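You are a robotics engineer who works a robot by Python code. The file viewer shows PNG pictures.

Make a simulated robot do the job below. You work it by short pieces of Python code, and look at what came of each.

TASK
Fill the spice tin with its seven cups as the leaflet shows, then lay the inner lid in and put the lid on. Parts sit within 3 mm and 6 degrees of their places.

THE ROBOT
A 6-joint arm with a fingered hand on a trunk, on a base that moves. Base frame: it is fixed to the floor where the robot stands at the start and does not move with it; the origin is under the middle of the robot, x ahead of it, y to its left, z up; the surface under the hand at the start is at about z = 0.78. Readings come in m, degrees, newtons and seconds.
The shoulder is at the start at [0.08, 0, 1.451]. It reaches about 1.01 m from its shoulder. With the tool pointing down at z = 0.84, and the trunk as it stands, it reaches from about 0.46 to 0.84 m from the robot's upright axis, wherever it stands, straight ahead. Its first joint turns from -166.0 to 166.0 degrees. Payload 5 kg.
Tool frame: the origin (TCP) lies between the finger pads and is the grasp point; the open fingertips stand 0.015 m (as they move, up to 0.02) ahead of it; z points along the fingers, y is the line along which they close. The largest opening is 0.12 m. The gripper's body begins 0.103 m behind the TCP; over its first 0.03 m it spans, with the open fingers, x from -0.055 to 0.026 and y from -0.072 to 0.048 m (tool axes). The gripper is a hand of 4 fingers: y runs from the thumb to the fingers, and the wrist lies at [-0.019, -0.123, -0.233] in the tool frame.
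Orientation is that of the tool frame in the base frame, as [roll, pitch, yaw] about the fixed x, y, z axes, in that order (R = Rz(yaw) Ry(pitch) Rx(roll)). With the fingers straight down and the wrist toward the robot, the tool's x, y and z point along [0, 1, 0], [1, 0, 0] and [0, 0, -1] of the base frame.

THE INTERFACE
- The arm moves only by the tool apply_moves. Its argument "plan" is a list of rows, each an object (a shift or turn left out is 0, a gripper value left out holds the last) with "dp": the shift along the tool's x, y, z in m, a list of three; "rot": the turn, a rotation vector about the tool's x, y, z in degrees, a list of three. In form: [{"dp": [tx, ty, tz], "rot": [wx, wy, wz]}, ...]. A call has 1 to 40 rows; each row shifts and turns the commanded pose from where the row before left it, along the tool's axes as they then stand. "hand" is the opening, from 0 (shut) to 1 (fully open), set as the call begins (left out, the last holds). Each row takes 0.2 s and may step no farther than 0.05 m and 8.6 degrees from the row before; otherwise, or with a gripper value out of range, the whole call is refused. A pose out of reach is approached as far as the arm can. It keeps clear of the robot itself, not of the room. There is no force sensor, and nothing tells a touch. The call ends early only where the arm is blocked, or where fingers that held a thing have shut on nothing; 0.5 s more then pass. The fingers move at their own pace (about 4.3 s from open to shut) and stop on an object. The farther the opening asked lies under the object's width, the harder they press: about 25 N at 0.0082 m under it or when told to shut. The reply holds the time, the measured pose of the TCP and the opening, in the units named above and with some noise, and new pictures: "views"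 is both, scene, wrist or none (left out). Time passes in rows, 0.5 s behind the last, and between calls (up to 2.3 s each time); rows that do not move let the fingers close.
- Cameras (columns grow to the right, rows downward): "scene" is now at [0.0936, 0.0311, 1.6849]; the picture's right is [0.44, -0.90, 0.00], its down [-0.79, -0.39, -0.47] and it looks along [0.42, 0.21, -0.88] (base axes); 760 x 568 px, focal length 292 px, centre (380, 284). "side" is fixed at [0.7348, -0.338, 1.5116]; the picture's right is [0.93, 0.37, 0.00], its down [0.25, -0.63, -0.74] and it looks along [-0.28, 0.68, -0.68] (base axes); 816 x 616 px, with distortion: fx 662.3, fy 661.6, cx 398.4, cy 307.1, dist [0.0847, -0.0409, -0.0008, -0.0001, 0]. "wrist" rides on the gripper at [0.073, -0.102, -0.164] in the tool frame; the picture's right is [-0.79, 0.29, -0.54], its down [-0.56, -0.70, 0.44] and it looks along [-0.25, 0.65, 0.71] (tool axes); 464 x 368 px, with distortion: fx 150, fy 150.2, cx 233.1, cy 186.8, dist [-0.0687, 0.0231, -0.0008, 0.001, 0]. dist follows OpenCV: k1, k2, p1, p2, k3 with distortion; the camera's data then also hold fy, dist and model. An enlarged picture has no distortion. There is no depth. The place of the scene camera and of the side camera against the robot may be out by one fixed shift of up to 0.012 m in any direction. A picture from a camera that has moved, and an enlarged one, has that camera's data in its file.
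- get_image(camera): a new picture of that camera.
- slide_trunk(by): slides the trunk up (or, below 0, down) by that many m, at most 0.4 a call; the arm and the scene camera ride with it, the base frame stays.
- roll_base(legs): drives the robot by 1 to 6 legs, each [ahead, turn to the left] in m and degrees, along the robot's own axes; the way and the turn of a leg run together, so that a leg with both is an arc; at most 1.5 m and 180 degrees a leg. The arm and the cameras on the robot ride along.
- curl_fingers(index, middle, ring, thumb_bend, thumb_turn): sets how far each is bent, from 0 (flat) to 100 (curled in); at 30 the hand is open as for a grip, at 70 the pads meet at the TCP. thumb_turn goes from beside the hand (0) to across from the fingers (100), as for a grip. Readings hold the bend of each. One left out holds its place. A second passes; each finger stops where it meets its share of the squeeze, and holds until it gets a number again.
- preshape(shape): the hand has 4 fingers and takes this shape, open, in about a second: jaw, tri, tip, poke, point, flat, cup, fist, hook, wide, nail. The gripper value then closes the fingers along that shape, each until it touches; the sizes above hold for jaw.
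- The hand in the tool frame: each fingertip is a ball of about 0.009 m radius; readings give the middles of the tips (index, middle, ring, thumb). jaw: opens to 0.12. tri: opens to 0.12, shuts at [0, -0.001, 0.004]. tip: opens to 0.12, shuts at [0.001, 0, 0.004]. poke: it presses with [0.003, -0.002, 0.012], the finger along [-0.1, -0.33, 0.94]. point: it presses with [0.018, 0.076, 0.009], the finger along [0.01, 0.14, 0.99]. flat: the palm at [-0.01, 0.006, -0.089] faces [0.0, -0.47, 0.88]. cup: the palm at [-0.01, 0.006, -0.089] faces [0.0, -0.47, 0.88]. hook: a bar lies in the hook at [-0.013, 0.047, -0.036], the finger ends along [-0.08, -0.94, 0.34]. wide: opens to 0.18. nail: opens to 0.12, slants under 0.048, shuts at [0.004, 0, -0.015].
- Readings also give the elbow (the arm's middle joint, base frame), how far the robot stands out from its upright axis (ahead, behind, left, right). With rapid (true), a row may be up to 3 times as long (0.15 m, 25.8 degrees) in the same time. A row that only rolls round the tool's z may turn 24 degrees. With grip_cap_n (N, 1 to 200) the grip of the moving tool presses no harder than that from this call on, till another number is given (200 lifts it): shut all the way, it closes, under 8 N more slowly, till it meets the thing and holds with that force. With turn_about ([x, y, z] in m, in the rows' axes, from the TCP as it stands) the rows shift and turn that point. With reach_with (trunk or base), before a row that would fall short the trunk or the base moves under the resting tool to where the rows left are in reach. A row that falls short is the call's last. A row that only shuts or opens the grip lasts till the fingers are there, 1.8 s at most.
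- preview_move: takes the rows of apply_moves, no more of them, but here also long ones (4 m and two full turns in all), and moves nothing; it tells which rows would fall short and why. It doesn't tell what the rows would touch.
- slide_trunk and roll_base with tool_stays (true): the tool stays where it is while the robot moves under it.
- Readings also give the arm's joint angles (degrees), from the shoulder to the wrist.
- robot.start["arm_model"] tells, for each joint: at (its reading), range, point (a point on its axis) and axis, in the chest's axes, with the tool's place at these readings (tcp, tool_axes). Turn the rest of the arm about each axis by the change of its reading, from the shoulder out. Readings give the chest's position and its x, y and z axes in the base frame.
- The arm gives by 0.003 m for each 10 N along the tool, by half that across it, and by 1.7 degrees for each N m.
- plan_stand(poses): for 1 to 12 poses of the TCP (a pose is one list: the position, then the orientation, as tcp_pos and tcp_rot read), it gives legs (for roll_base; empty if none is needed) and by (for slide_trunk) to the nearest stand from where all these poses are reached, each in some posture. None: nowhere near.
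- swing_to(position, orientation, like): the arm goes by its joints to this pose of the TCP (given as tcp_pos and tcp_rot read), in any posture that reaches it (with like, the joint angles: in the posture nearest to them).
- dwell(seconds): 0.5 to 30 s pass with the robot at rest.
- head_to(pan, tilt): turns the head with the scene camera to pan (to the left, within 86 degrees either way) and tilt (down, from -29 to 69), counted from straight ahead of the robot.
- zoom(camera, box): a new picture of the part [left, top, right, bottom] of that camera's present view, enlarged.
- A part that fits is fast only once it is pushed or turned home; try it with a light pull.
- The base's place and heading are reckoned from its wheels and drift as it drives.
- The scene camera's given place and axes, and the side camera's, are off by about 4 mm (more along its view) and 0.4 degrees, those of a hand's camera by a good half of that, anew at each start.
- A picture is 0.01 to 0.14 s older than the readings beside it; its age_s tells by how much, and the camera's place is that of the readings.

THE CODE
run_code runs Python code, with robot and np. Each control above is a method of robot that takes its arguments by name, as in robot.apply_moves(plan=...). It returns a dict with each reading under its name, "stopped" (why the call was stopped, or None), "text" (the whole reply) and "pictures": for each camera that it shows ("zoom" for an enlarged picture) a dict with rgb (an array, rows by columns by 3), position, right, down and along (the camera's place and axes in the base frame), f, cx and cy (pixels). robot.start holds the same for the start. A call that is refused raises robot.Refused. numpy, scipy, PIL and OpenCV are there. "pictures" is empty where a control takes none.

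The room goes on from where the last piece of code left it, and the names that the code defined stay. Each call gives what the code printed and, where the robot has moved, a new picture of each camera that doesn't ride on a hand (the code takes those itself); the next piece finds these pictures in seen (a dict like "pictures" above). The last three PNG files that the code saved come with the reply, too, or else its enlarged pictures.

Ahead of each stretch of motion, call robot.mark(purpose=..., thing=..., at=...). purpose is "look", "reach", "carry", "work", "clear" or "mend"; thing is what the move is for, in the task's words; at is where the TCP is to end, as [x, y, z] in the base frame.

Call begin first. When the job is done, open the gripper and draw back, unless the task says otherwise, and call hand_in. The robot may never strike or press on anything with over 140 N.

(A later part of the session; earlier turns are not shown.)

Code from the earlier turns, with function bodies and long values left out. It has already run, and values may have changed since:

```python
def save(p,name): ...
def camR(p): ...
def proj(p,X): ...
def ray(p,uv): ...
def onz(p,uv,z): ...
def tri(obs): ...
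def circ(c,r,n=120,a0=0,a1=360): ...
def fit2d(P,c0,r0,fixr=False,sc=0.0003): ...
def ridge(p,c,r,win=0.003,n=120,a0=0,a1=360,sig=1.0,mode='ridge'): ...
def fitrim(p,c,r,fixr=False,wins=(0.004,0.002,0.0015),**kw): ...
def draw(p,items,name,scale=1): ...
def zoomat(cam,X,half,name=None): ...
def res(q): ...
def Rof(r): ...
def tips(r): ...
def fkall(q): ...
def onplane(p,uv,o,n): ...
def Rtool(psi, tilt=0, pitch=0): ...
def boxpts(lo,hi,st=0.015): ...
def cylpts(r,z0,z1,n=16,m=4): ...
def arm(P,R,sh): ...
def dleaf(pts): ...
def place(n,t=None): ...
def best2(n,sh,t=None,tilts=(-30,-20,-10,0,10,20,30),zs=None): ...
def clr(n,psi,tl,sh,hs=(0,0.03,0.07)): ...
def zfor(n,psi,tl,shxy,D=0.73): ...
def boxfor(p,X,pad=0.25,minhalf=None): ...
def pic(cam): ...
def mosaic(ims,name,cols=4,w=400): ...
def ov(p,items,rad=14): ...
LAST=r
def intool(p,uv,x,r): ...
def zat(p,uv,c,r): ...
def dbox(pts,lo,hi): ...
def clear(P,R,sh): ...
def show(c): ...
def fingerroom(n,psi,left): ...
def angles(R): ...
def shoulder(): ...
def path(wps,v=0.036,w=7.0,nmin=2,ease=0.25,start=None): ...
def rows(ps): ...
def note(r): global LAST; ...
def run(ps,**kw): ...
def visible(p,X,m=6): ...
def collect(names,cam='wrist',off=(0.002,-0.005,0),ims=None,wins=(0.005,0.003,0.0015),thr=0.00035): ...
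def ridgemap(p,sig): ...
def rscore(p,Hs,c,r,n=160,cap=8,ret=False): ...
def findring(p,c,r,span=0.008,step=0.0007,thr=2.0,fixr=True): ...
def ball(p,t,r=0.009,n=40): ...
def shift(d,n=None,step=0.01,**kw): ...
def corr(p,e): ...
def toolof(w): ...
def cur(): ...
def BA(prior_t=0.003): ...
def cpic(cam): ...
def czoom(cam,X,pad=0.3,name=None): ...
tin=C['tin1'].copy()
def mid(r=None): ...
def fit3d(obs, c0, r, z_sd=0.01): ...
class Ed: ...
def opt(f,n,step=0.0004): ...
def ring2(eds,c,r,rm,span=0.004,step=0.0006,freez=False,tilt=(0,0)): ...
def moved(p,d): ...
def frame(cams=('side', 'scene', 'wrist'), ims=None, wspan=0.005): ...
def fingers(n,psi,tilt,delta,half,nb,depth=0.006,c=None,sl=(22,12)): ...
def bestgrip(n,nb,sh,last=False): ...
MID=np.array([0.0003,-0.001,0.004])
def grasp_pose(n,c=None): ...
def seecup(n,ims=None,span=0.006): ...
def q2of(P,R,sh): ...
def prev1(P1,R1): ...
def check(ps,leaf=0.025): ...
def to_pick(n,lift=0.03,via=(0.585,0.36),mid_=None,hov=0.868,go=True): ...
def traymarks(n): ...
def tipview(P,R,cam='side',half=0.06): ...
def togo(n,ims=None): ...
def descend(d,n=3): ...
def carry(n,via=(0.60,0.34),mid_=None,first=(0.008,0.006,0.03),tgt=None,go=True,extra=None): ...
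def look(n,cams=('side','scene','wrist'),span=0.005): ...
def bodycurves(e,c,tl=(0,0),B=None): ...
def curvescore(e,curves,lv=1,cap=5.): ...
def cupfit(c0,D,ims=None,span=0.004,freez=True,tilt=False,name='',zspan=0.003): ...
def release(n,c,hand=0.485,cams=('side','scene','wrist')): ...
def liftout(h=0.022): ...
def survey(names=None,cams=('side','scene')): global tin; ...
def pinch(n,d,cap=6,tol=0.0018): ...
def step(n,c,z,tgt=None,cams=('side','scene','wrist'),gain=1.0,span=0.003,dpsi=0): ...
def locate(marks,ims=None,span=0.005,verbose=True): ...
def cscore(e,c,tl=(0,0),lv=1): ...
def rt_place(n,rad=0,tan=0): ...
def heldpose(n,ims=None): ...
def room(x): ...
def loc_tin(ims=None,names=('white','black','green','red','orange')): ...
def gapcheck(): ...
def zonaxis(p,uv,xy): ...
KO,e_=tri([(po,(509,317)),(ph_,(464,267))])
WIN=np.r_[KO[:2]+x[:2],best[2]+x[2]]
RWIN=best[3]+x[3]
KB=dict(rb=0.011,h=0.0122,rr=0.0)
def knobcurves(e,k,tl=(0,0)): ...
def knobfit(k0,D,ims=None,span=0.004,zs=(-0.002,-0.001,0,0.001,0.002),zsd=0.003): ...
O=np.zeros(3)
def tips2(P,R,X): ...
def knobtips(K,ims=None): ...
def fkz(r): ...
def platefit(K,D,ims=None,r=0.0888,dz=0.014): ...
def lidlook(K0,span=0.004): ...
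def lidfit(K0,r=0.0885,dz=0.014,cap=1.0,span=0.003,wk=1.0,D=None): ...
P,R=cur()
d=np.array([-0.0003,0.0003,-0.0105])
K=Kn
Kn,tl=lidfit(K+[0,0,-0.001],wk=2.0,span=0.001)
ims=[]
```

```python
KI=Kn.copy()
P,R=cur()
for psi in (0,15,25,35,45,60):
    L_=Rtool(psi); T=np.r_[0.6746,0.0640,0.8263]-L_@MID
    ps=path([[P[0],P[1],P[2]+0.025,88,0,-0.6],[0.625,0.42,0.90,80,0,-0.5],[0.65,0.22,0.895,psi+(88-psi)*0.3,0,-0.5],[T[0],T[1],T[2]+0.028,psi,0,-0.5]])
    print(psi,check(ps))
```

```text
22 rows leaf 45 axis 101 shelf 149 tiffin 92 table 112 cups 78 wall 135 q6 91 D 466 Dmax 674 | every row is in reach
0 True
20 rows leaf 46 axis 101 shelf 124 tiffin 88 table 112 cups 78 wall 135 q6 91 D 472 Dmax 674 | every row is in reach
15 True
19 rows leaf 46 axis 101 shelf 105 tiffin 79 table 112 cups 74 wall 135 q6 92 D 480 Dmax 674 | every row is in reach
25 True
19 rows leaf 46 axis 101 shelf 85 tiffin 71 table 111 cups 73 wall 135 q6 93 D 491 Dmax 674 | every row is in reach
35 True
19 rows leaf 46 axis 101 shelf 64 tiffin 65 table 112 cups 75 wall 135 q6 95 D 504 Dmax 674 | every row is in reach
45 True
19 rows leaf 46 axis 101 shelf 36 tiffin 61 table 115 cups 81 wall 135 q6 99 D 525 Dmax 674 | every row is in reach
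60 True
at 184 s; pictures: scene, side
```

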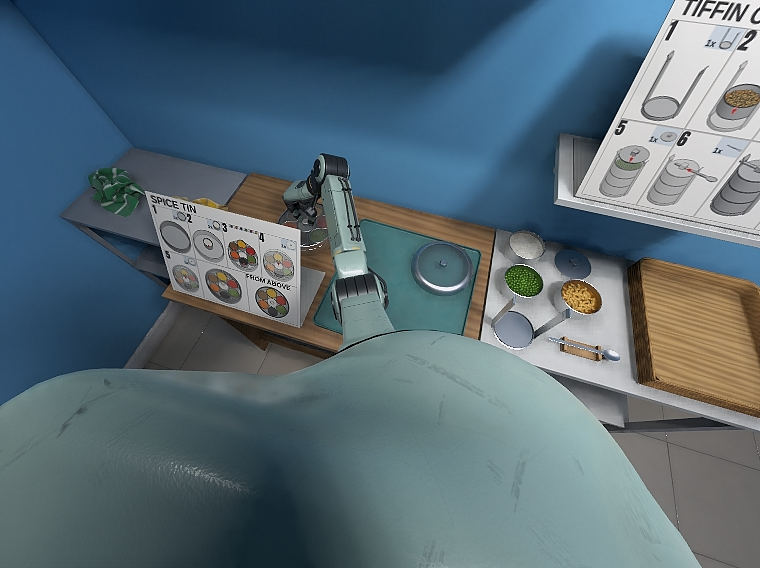

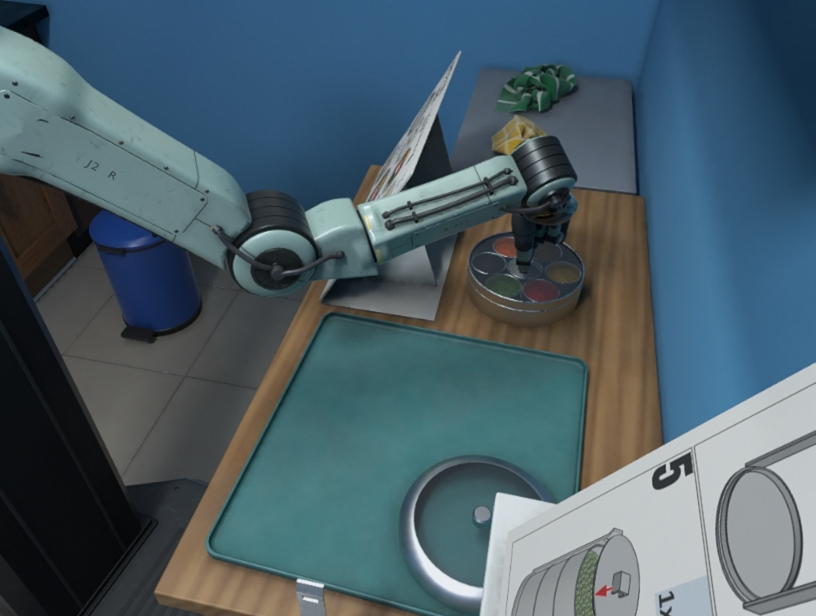

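```python
P,R=cur()
robot.mark(purpose='clear',thing='inner lid',at=(P+[0,0,0.003]).tolist())
r=run([(P,R)]+[(P+[0,0,h],R) for h in (0.0028,0.003,0.0032,0.0035)],hand=0.33)
assert r['grip_width']>0.028
P,R=cur(); psi=35
L_=Rtool(psi); KO=np.r_[0.6746,0.0640,0.8263]; T=KO-L_@MID
ps=path([[P[0],P[1],P[2]+0.025,88,0,-0.6],[0.625,0.42,0.895,80,0,-0.5],[0.652,0.22,0.89,psi+(88-psi)*0.35,0,-0.5],[T[0],T[1],T[2]+0.024,psi,0,-0.5]])
if check(ps):
    robot.mark(purpose='reach',thing='lid',at=T.tolist())
    run(ps)
    ims=[]
    print(knobtips(KO,ims))
    ims+=survey()
    ki=knobfit(KI,frame(('side','scene')),ims,0.003); print('inner knob - tin',((ki-tin)*1e3).round(1))
    mosaic(ims,'a.png',3,660)
```

```text
t 185.2 stop None tcp [0.6145, 0.5158, 0.8486] [88.2  0.1 -0.6] w 0.037 I [0.0009, 0.0291, 0.0055] T [-0.0006, -0.0294, 0.0031] bend [56.0, 96.0, 97.0, 57.0, 100.0] chest [0.069, -0.0002, 1.3405] q [-39.0, 37.7, 0.0, 65.1, 28.2, -77.7, -49.1]
19 rows leaf 47 axis 101 shelf 85 tiffin 69 table 110 cups 71 wall 136 q6 93 D 497 Dmax 672 | every row is in reach
t 189.3 stop None tcp [0.6769, 0.0638, 0.8553] [35.4  0.1 -0.7] w 0.0389 I [-0.0003, 0.0289, 0.0053] T [-0.0006, -0.0294, 0.0031] bend [56.0, 93.0, 95.0, 56.0, 100.0] chest [0.0689, -0.0003, 1.3405] q [3.4, 12.2, 0.0, 107.5, 22.6, -88.8, -33.0]
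  knob ['wrist'] [0.6763 0.0637 0.8251] off [ 0.7 -2.3 -0.2] [0.79]
  tips rel knob top [array([ -1.1,  29.1, -23.7]), array([ -1.4, -29.2, -25.3])]
(array([0.6752, 0.0634, 0.855 ]), array([[-0.5787,  0.8155,  0.0084],
       [ 0.8155,  0.5787,  0.0061],
       [ 0.0001,  0.0104, -0.9999]]), array([-0.0013, -0.0001, -0.0245]))
  side tin [-0.   0.3  0. ] 1.58
  scene tin [-0.6  0.2  0. ] 1.48
  white rim [0.6127 0.5117 0.8285] off mm [-0.3  0. ] rad/tan [-0.3  0. ] tilt [0. 0.] k 0.012 {'side': ([-0.0, -0.1], 1.43), 'scene': ([0.0, 0.2], 1.71)}
  brown rim [0.6327 0.5672 0.8285] off mm [-1.2  0.1] rad/tan [-0.3  1.2] tilt [ 0. -0.] k 0.012 {'side': ([-0.0, -0.0], 1.89), 'scene': ([-0.0, 0.1], 2.19)}
  orange rim [0.576  0.5564 0.8285] off mm [ 0.6 -1.1] rad/tan [-1.2  0.2] tilt [0. 0.] k 0.012 {'side': ([-0.1, 0.0], 1.93), 'scene': ([0.3, -0.0], 1.03)}
  black rim [0.5553 0.5018 0.8285] off mm [ 0.7 -0.3] rad/tan [-0.6  0.4] tilt [-0.  0.] k 0.012 {'side': ([-0.0, -0.1], 2.12), 'scene': ([0.1, 0.2], 0.96)}
  green rim [0.5927 0.4557 0.8285] off mm [ 0.7 -0.6] rad/tan [0.3 0.8] tilt [-0. -0.] k 0.012 {'side': ([-0.0, 0.0], 1.67), 'scene': ([0.0, -0.0], 1.76)}
  red rim [0.6497 0.4654 0.8285] off mm [-0.8 -0.5] rad/tan [-0.2 -0.9] tilt [0. 0.] k 0.012 {'side': ([0.0, -0.0], 1.84), 'scene': ([-0.1, 0.0], 2.08)}
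  yellow rim [0.6719 0.5229 0.8285] off mm [0.5 1.7] rad/tan [0.8 1.6] tilt [0. 0.] k 0.012 {'side': ([0.0, 0.0], 1.93), 'scene': ([-0.1, -0.0], 1.83)}
  side tin [-0.   0.3  0. ] 1.58
  scene tin [-0.6  0.2  0. ] 1.48
  knob ['side', 'scene'] [0.6128 0.5116 0.8467] off [-0.2 -0.1 -0.2] [1.29, 1.37]
inner knob - tin [-0.2 -0.1 11.2]
at 189 s; pictures: scene, side, a.png
```

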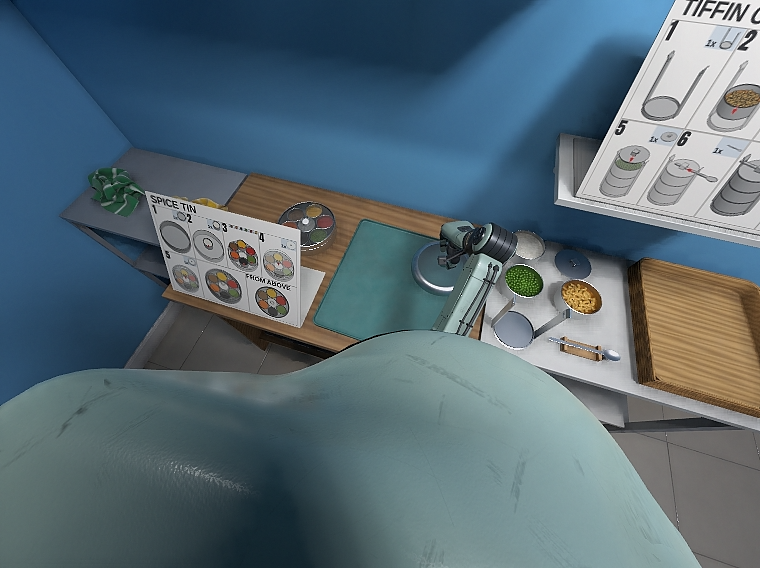

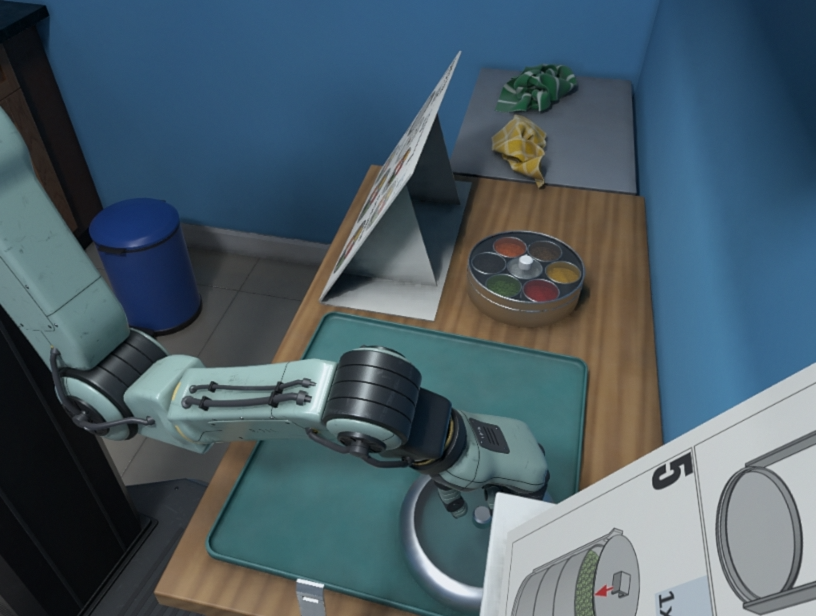

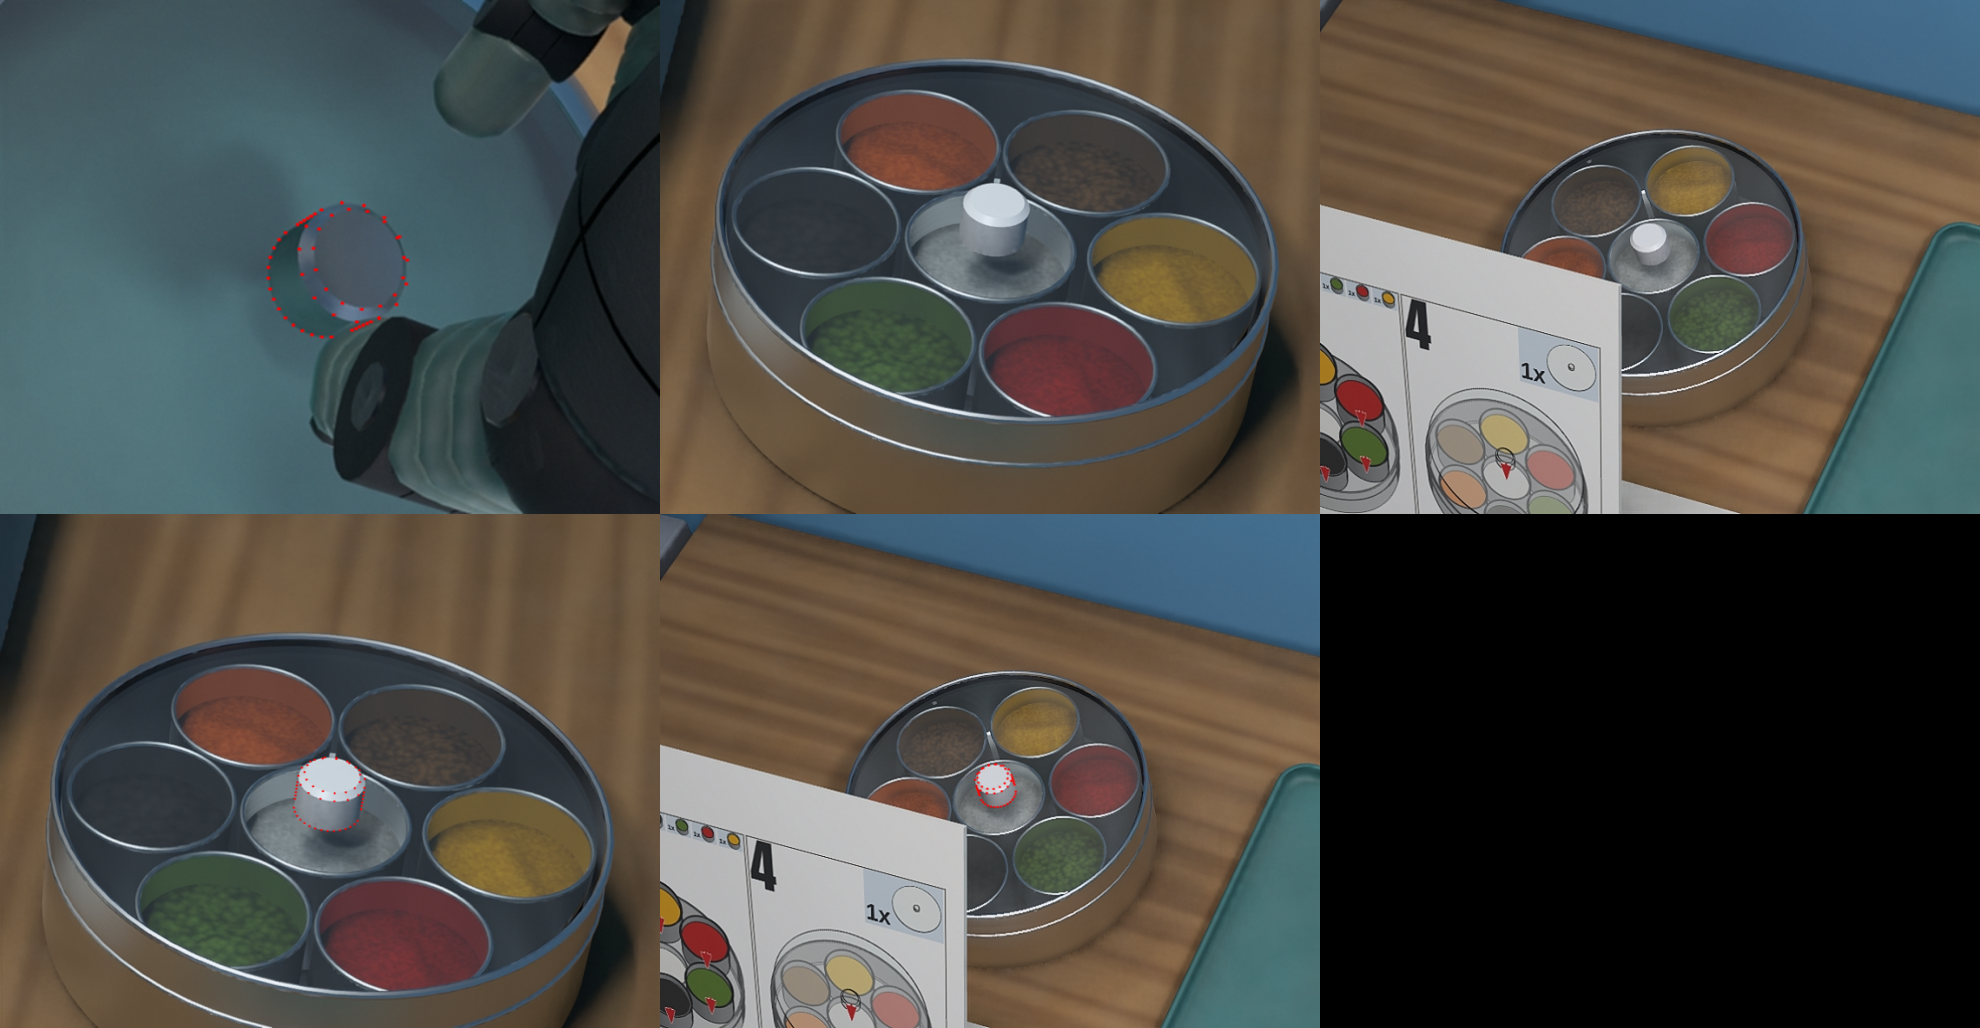

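```python
print(KB)
ims=[czoom('wrist',circ(KO,0.016,12),0.05)['rgb'],czoom('side',circ(KO,0.02,12),0.05)['rgb'],czoom('wrist',circ(KO-[0,0,0.025],0.1,24),0.05)['rgb'],czoom('side',circ(KO-[0,0,0.025],0.1,24),0.05)['rgb']]
mosaic(ims,'a.png',2,900)
```

```text
{'rb': 0.011, 'h': 0.0122, 'rr': 0.0}
at 189 s; pictures: a.png
```

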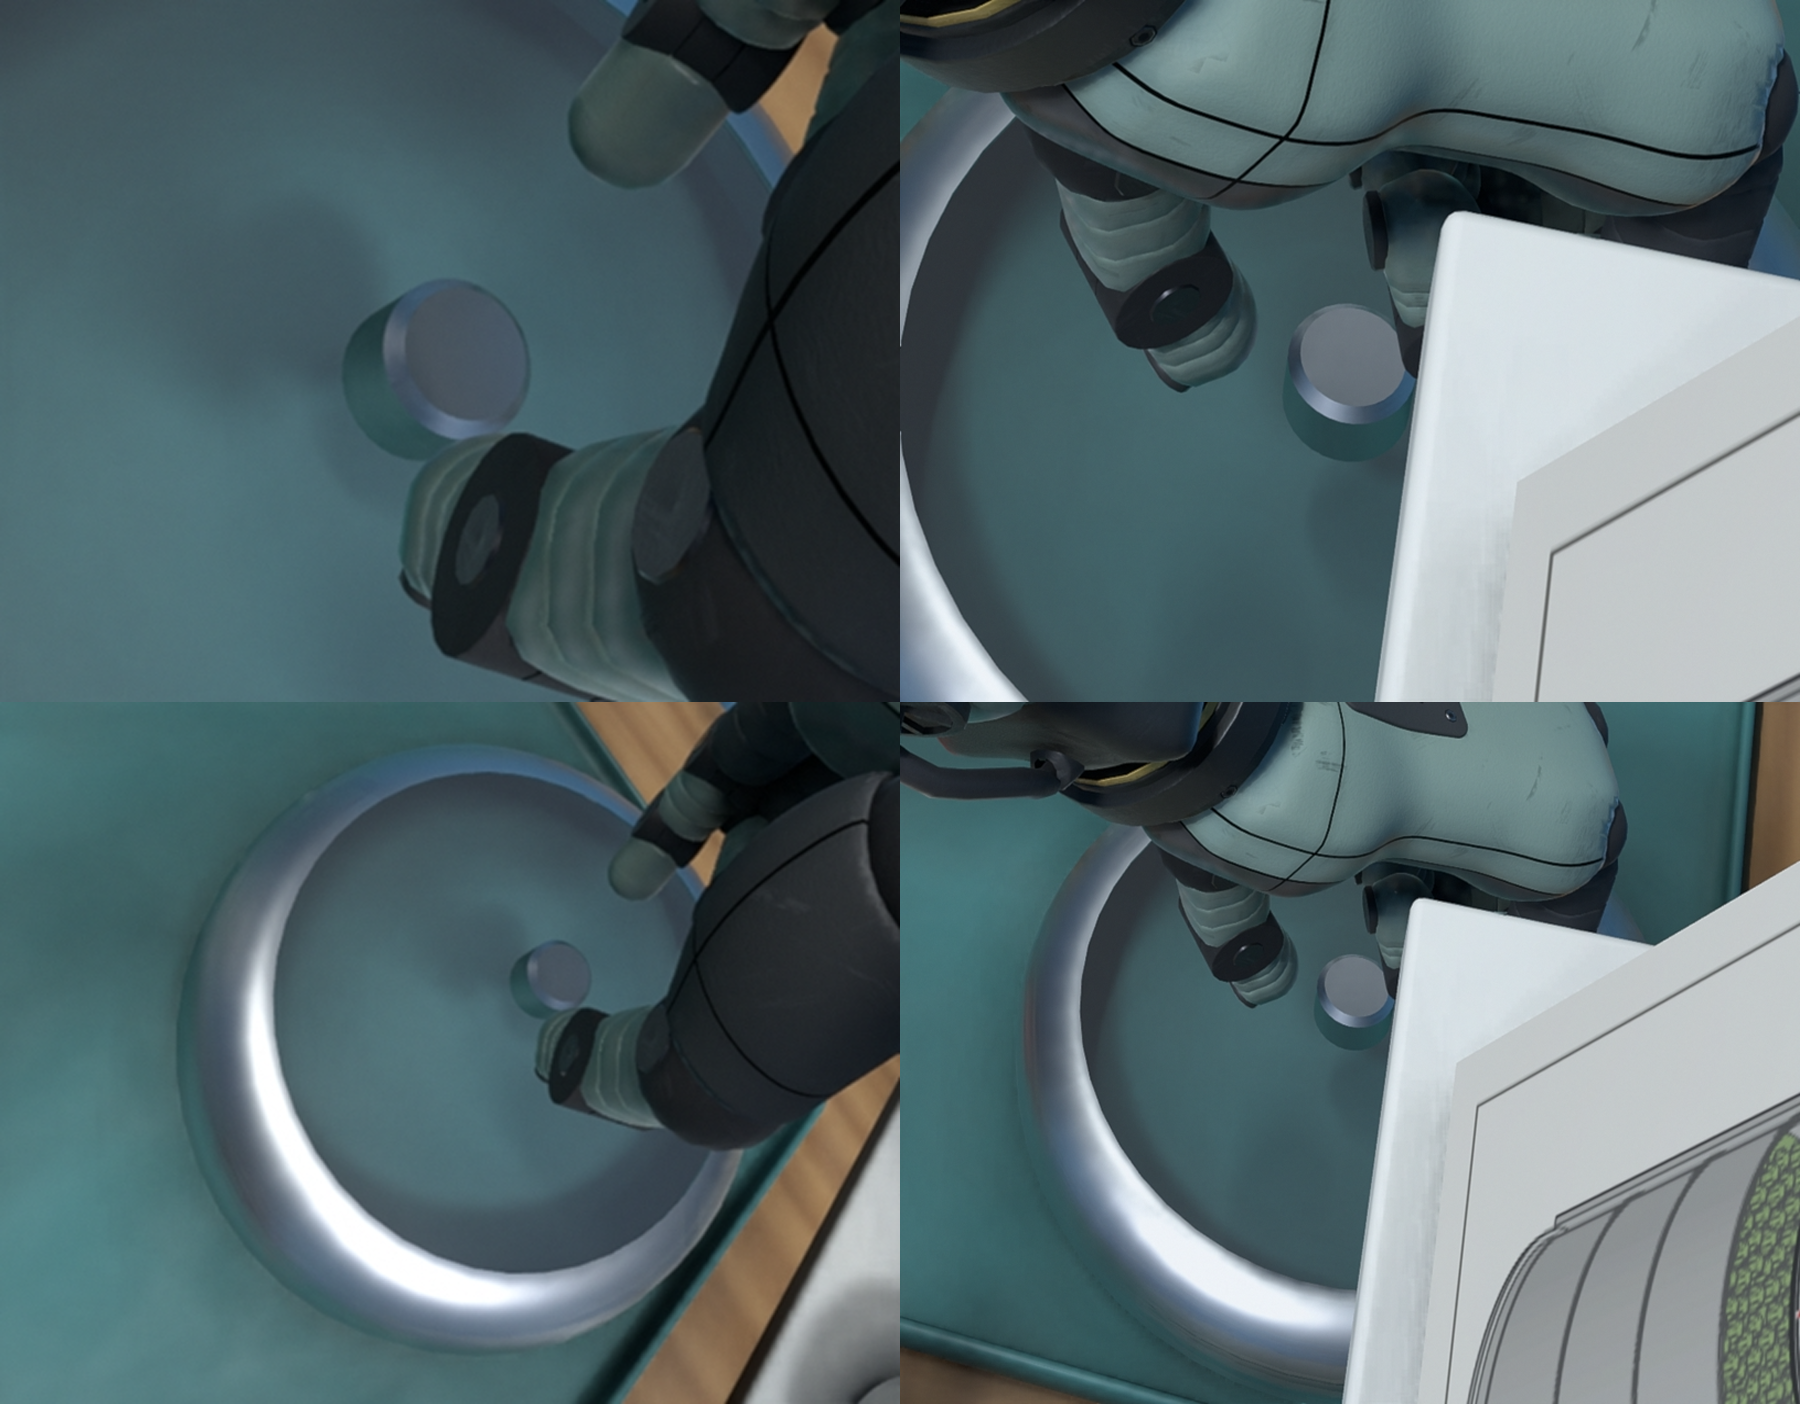

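```python
OL=dict(r1=0.0089,r2=0.011,c=0.003,h=0.014,rw=0.0774,dw=0.0135,rs=0.095,ds=0.038)
def oknob(e,k,tl=(0,0),M=None):
    M=M or OL; nn=np.array([tl[0],tl[1],1.]); nn/=np.linalg.norm(nn)
    return e.sil(k,M['r1'],0,tl,60)+e.sil(k-nn*M['c'],M['r2'],0,tl,60)+bodycurves(e,k-nn*M['c'],tl,dict(rb=M['r2'],h=M['h']-M['c'],rr=0.))
def oskirt(e,k,tl=(0,0),M=None):
    M=M or OL; nn=np.array([tl[0],tl[1],1.]); nn/=np.linalg.norm(nn)
    return bodycurves(e,k-nn*(M['ds']-0.012),tl,dict(rb=M['rs'],h=0.012,rr=0.))[:1]
cams=('side','scene','wrist')
ek={c:Ed(czoom(c,circ(KO,0.025,12),0.05),(2.0,1.0)) for c in ('side','wrist')}
ep={c:Ed(czoom(c,circ(KO-[0,0,0.025],0.103,24),0.05),(2.5,1.2)) for c in cams}
keys=['r1','r2','c','h','rw','dw']
def f(q,lv):
    M=dict(OL); M.update({k:OL[k]+x for k,x in zip(keys,q[6:])})
    kk={c:KO+(q[3:6]+[0.0017,-0.0003,-0.0005] if c=='wrist' else q[:3]) for c in cams}
    return sum(curvescore(e,oknob(e,kk[c],M=M),lv) for c,e in ek.items())+sum(e.score(kk[c]-[0,0,M['dw']],M['rw'],0,lv) for c,e in ep.items())
res=[]
rng=np.random.default_rng(0)
for it in range(5):
    q=rng.normal(0,0.0004,12)*(it>0)
    for lv in (0,0,1,1):
        d,s=opt(lambda x:f(q+x,lv),12); q=q+d
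    res.append((s,q)); print(round(s,3),KO+q[:3],KO+q[3:6]+[0.0017,-0.0003,-0.0005],{k:round((OL[k]+x)*1e3,1) for k,x in zip(keys,q[6:])})
s,q=max(res,key=lambda t:t[0]); M=dict(OL); M.update({k:OL[k]+x for k,x in zip(keys,q[6:])})
kk={c:KO+(q[3:6]+[0.0017,-0.0003,-0.0005] if c=='wrist' else q[:3]) for c in cams}
for c in cams:
    L=sorted([(curvescore(ep[c],oskirt(ep[c],kk[c],M=dict(M,rs=rs,ds=ds)),1,2.),rs,ds) for rs in np.arange(0.092,0.099,0.0002) for ds in (0.038,)],reverse=True)[:3]; print(c,np.array(L))
ims=[ov(e.p,[(u[::3],(255,0,0)) for u in oknob(e,kk[c],M=M)],10) for c,e in ek.items()]+[ov(e.p,[(u[::3],(255,0,0)) for u in e.sil(kk[c]-[0,0,M['dw']],M['rw'],0)+oskirt(e,kk[c],M=M)],10) for c,e in ep.items()]
mosaic(ims,'a.png',3,660)
```

```text
5.313 [0.6748 0.0639 0.8268] [0.6764 0.0637 0.8248] {'r1': np.float64(8.9), 'r2': np.float64(11.1), 'c': np.float64(2.0), 'h': np.float64(13.8), 'rw': np.float64(77.4), 'dw': np.float64(14.4)}
5.313 [0.6748 0.0639 0.8268] [0.6764 0.0637 0.8249] {'r1': np.float64(8.9), 'r2': np.float64(11.1), 'c': np.float64(2.0), 'h': np.float64(13.8), 'rw': np.float64(77.4), 'dw': np.float64(14.4)}
5.313 [0.6748 0.0639 0.8268] [0.6763 0.0637 0.8249] {'r1': np.float64(8.9), 'r2': np.float64(11.1), 'c': np.float64(2.0), 'h': np.float64(13.8), 'rw': np.float64(77.4), 'dw': np.float64(14.4)}
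5.216 [0.6748 0.0639 0.8275] [0.6763 0.0637 0.8257] {'r1': np.float64(9.2), 'r2': np.float64(11.1), 'c': np.float64(2.8), 'h': np.float64(14.5), 'rw': np.float64(77.4), 'dw': np.float64(15.2)}
5.313 [0.6748 0.0638 0.8268] [0.6764 0.0637 0.8249] {'r1': np.float64(8.9), 'r2': np.float64(11.1), 'c': np.float64(2.0), 'h': np.float64(13.8), 'rw': np.float64(77.4), 'dw': np.float64(14.4)}
side [[0.3303 0.092  0.038 ]
 [0.3119 0.0944 0.038 ]
 [0.2976 0.0946 0.038 ]]
scene [[1.2607 0.0974 0.038 ]
 [1.2537 0.0976 0.038 ]
 [1.2318 0.0972 0.038 ]]
wrist [[1.5438 0.096  0.038 ]
 [1.5029 0.0962 0.038 ]
 [1.4719 0.0958 0.038 ]]
at 189 s; pictures: a.png
```

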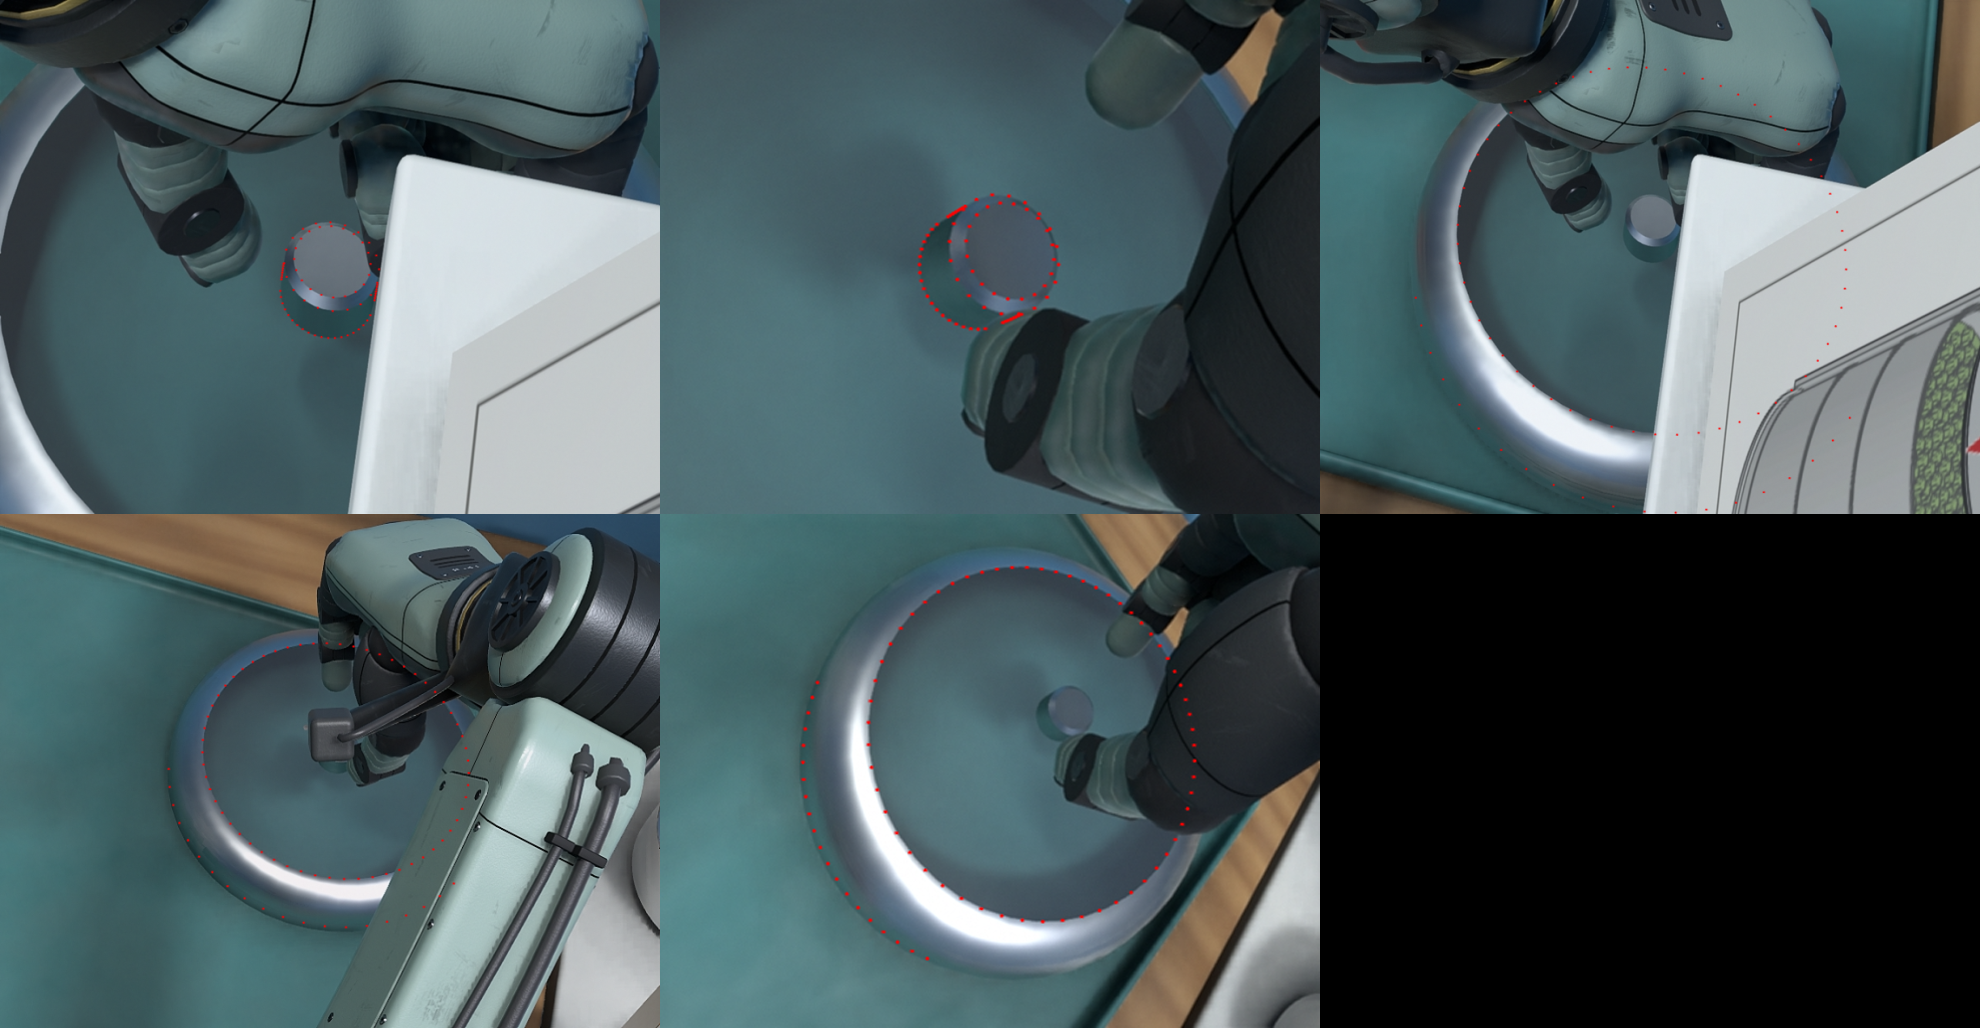

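```python
OL.update(r1=0.0089,r2=0.0111,c=0.002,h=0.0138,rw=0.0774,dw=0.0144,rs=0.0955,ds=0.039)
KO=np.array([0.6748,0.0639,0.8268])
def ofit(K0,D,span=0.002,zs=(-0.002,-0.001,0,0.001,0.002),tl0=(0,0),freet=True,ims=None,kc=None,wk=1.0,verbose=True):
    ek={c:Ed(moved(czoom(c,circ(K0-d,0.028,12),0.05),d),(2.0,1.0)) for c,d in D.items() if kc is None or c in kc}
    ep={c:Ed(moved(czoom(c,circ(K0-[0,0,0.025]-d,0.103,24),0.05),d),(2.5,1.2)) for c,d in D.items()}
    def f(q,lv):
        k=K0+q[:3]; tl=np.array(tl0)+(q[3:5] if freet else 0); nn=np.r_[tl,1]
        return wk*sum(curvescore(e,oknob(e,k,tl),lv) for e in ek.values())+sum(e.score(k-nn*OL['dw'],OL['rw'],0,lv,tl) for e in ep.values())
    g=np.arange(-span,span+1e-9,0.001); L=sorted([np.array([x,y,z,0,0]) for x in g for y in g for z in zs],key=lambda q:-f(q,0))[:4]; res=[]
    for q in L:
        for lv in (0,1):
            d,s=opt(lambda x:f(q+x,lv),5,[0.0004]*3+[0.006]*2); q=q+d
        res.append((s,q))
    res.sort(key=lambda t:-t[0]); s,q=res[0]; k=K0+q[:3]; tl=np.array(tl0)+(q[3:5] if freet else 0)
    if verbose: print('  lid',list(D),k,'tilt',np.degrees(tl).round(2),'scores',[round(r[0],2) for r in res],{c:round(float(e.score(k-np.r_[tl,1]*OL['dw'],OL['rw'],0,1,tl)),2) for c,e in ep.items()})
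    if ims is not None:
        for c,e in ep.items(): ims.append(ov(e.p,[(u[::4],(255,0,0)) for u in e.sil(k-np.r_[tl,1]*OL['dw'],OL['rw'],0,tl)+oskirt(e,k,tl)+oknob(e,k,tl)[:1]],10))
    return k,tl
def otips(K,ims=None,**kw):
    kw_,tl=ofit(K+[0.0015,0,-0.0015],{'wrist':O},0.003,ims=ims,**kw); P,R=cur(); L_=Rtool(angles(R)[0])
    t=[(P+R@np.array(LAST['fingertips'][i])-kw_)@L_ for i in (0,3)]; print('  tips rel knob top',[(x*1e3).round(1) for x in t],'knob in tool',(((kw_-P)@R)*1e3).round(1)); return (t[0]+t[1])/2
m=otips(KO,freet=False)
P,R=cur(); L_=Rtool(angles(R)[0])
d=L_@(np.array([-0.0007,0.0004,0.0013])-m); print(d)
descend(d,4)
ims=[]; m=otips(KO,ims,freet=False); ofit(KO,{'side':O,'scene':O},0.001,ims=ims,kc=('side',))
ims.append(czoom('wrist',circ(KO,0.035,12),0.05)['rgb'])
mosaic(ims,'a.png',2,800)
```

```text
lid ['wrist'] [0.6763 0.0636 0.8249] tilt [0. 0.] scores [np.float64(2.37), np.float64(2.37), np.float64(2.37), np.float64(2.37)] {'wrist': 1.5}
  tips rel knob top [array([ -1.1,  29.1, -23.8]), array([ -1.4, -29.2, -25.4])] knob in tool [ 0.8 -0.5 28.8]
[ 0.      0.0007 -0.0259]
t 190.5 stop None tcp [0.6765, 0.0638, 0.8284] [35.2  0.  -0.6] w 0.0391 I [-0.0003, 0.0289, 0.0053] T [0.0014, -0.0295, 0.0036] bend [56.0, 93.0, 95.0, 56.0, 100.0] chest [0.0684, -0.0003, 1.3406] q [3.2, 10.8, 0.0, 104.6, 22.3, -84.7, -34.0]
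  lid ['wrist'] [0.6764 0.0638 0.8259] tilt [0. 0.] scores [np.float64(2.52), np.float64(2.52), np.float64(2.52), np.float64(2.52)] {'wrist': 1.39}
  tips rel knob top [array([-0.8, 29.5,  2.7]), array([  0.9, -28.9,   1.6])] knob in tool [ 0.6 -0.6  2.3]
  lid ['side', 'scene'] [0.6749 0.0638 0.8269] tilt [-0.36  0.57] scores [np.float64(2.35), np.float64(2.35), np.float64(2.35), np.float64(2.35)] {'side': 0.73, 'scene': 0.88}
at 190 s; pictures: scene, side, a.png
```

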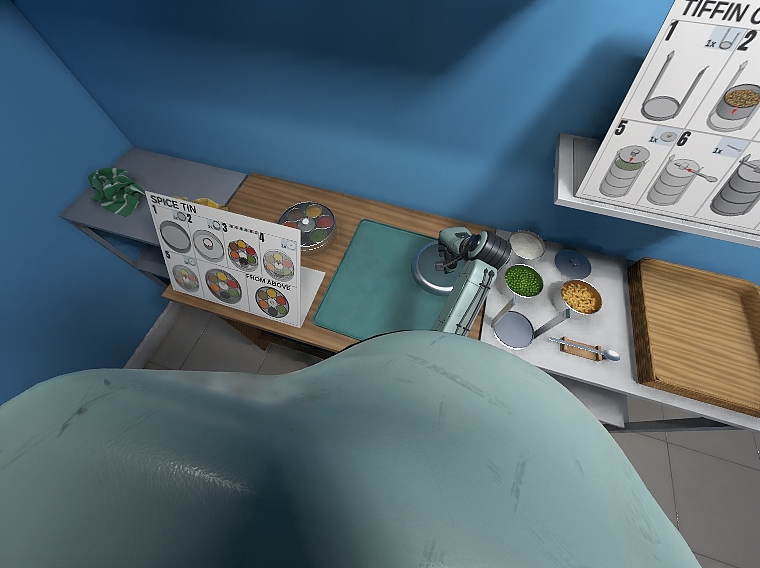

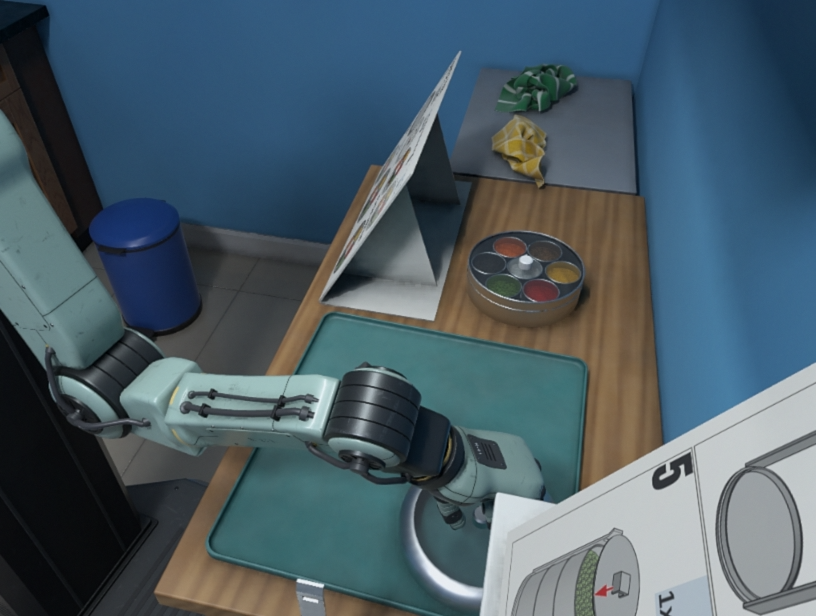

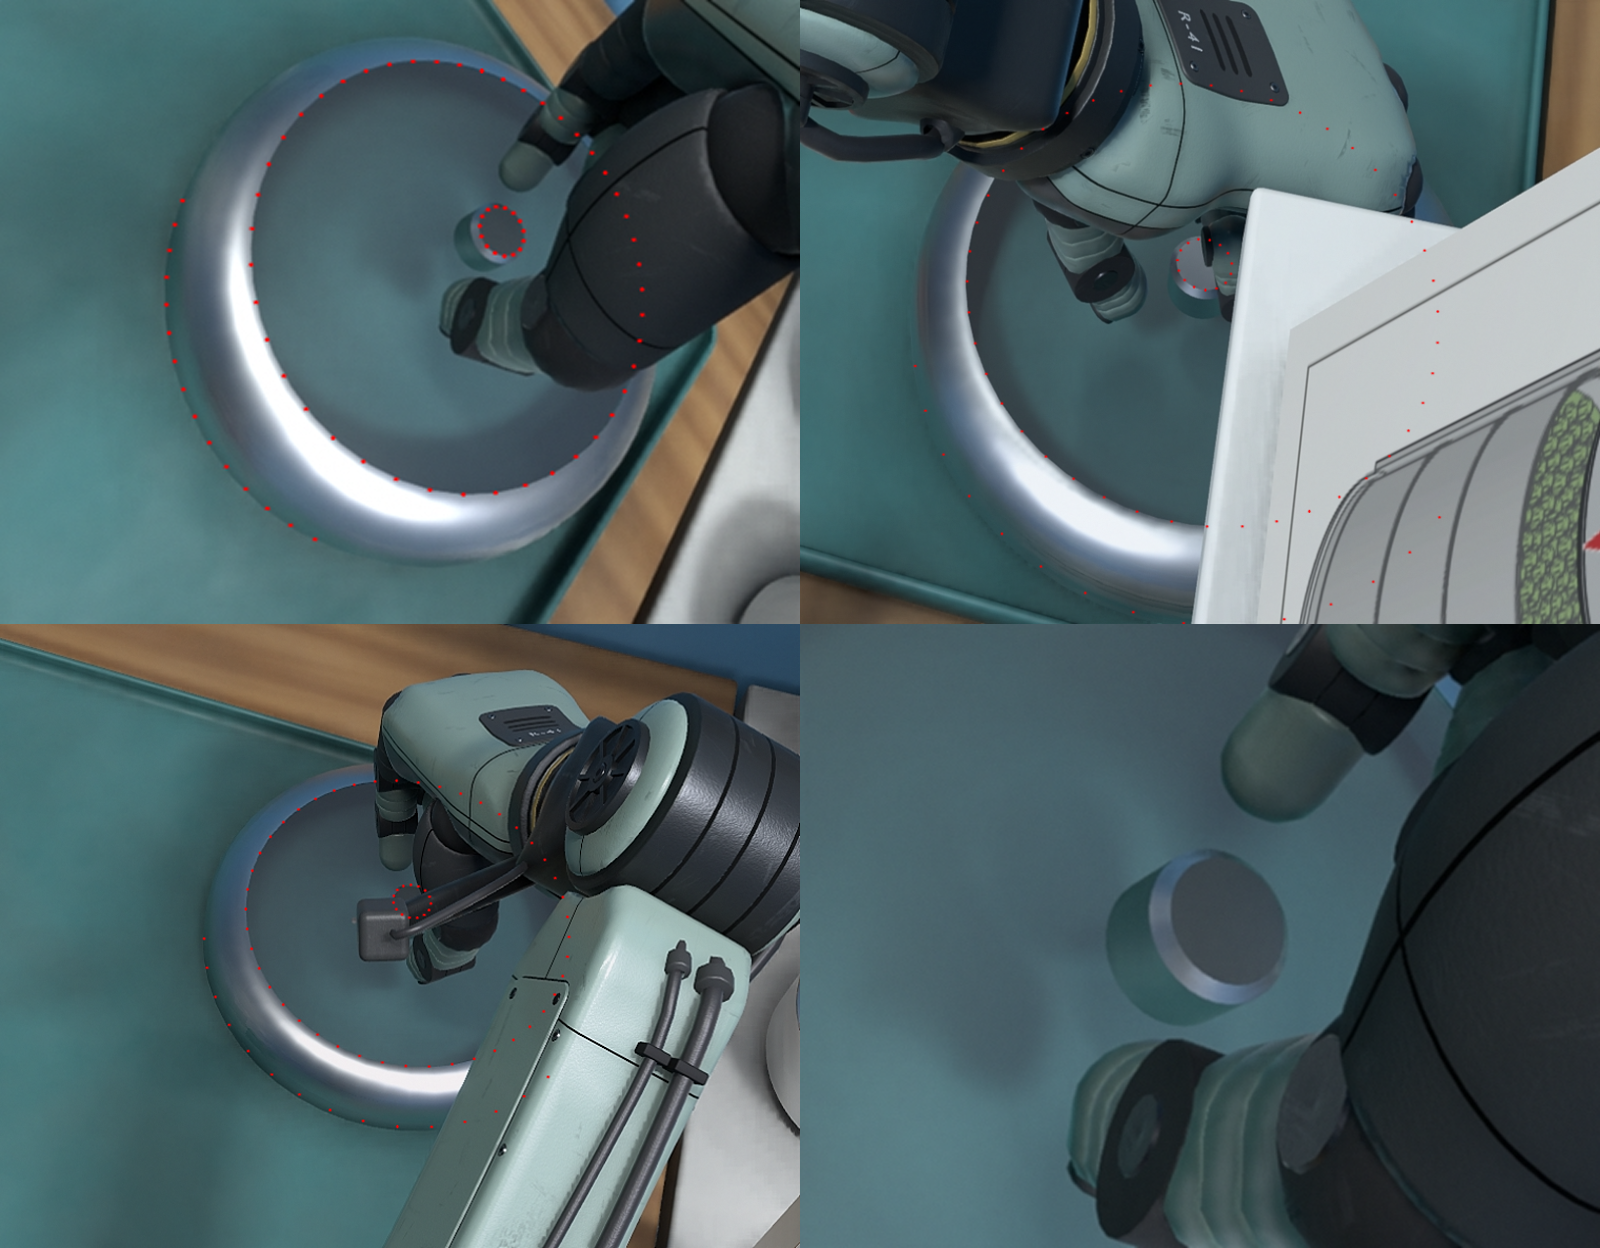

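```python
r=note(robot.apply_moves(plan=[{}],hand=0.0,grip_cap_n=12))
m=otips(KO)
if 0.015<r['grip_width']<0.024 and abs(m[0])<0.003:
    P,R=cur()
    robot.mark(purpose='carry',thing='lid',at=[float(tin[0]),float(tin[1]),0.866])
    liftout(0.02)
    ims=[]; K=KO+[0,0,0.0195]; m=otips(K,ims); K,tl=ofit(K,{'side':O,'scene':O},0.002,ims=ims,kc=('side',))
    ims.append(czoom('wrist',circ(K,0.035,12),0.05)['rgb'])
    mosaic(ims,'a.png',2,800)
```

```text
t 192.2 stop None tcp [0.6778, 0.0641, 0.8302] [34.8  0.  -0.8] w 0.0151 I [0.0018, 0.0148, 0.0053] T [0.0002, -0.0209, 0.0031] bend [65.0, 97.0, 98.0, 63.0, 100.0] chest [0.0689, -0.0003, 1.3405] q [3.3, 10.8, 0.0, 104.7, 22.4, -84.6, -34.1]
  lid ['wrist'] [0.6754 0.0638 0.8255] tilt [-0.2  -0.12] scores [np.float64(2.09), np.float64(2.09), np.float64(2.09), np.float64(2.09)] {'wrist': 1.43}
  tips rel knob top [array([ 0.5, 17.1,  2.5]), array([ -1.1, -18.6,   0.8])] knob in tool [ 1.3 -2.3  2.5]
t 193.2 stop None tcp [0.6775, 0.0641, 0.847] [34.9  0.  -0.7] w 0.0146 I [0.0024, 0.0139, 0.0047] T [0.0002, -0.0209, 0.0031] bend [65.0, 100.0, 100.0, 63.0, 100.0] chest [0.0692, -0.0003, 1.3405] q [3.1, 11.7, 0.0, 107.0, 22.1, -87.6, -32.7]
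  lid ['wrist'] [0.6752 0.0648 0.8449] tilt [-0.72 -0.86] scores [np.float64(1.88), np.float64(1.88), np.float64(1.88), np.float64(1.88)] {'wrist': 1.27}
  tips rel knob top [array([ 1. , 16.5,  1.3]), array([ -1.2, -18.3,   0.2])] knob in tool [ 1.4 -2.6  3.1]
  lid ['side', 'scene'] [0.6729 0.064  0.8458] tilt [-0.8  -0.37] scores [np.float64(2.12), np.float64(2.12), np.float64(2.12), np.float64(2.12)] {'side': 0.85, 'scene': 0.81}
at 193 s; pictures: scene, side, a.png
```

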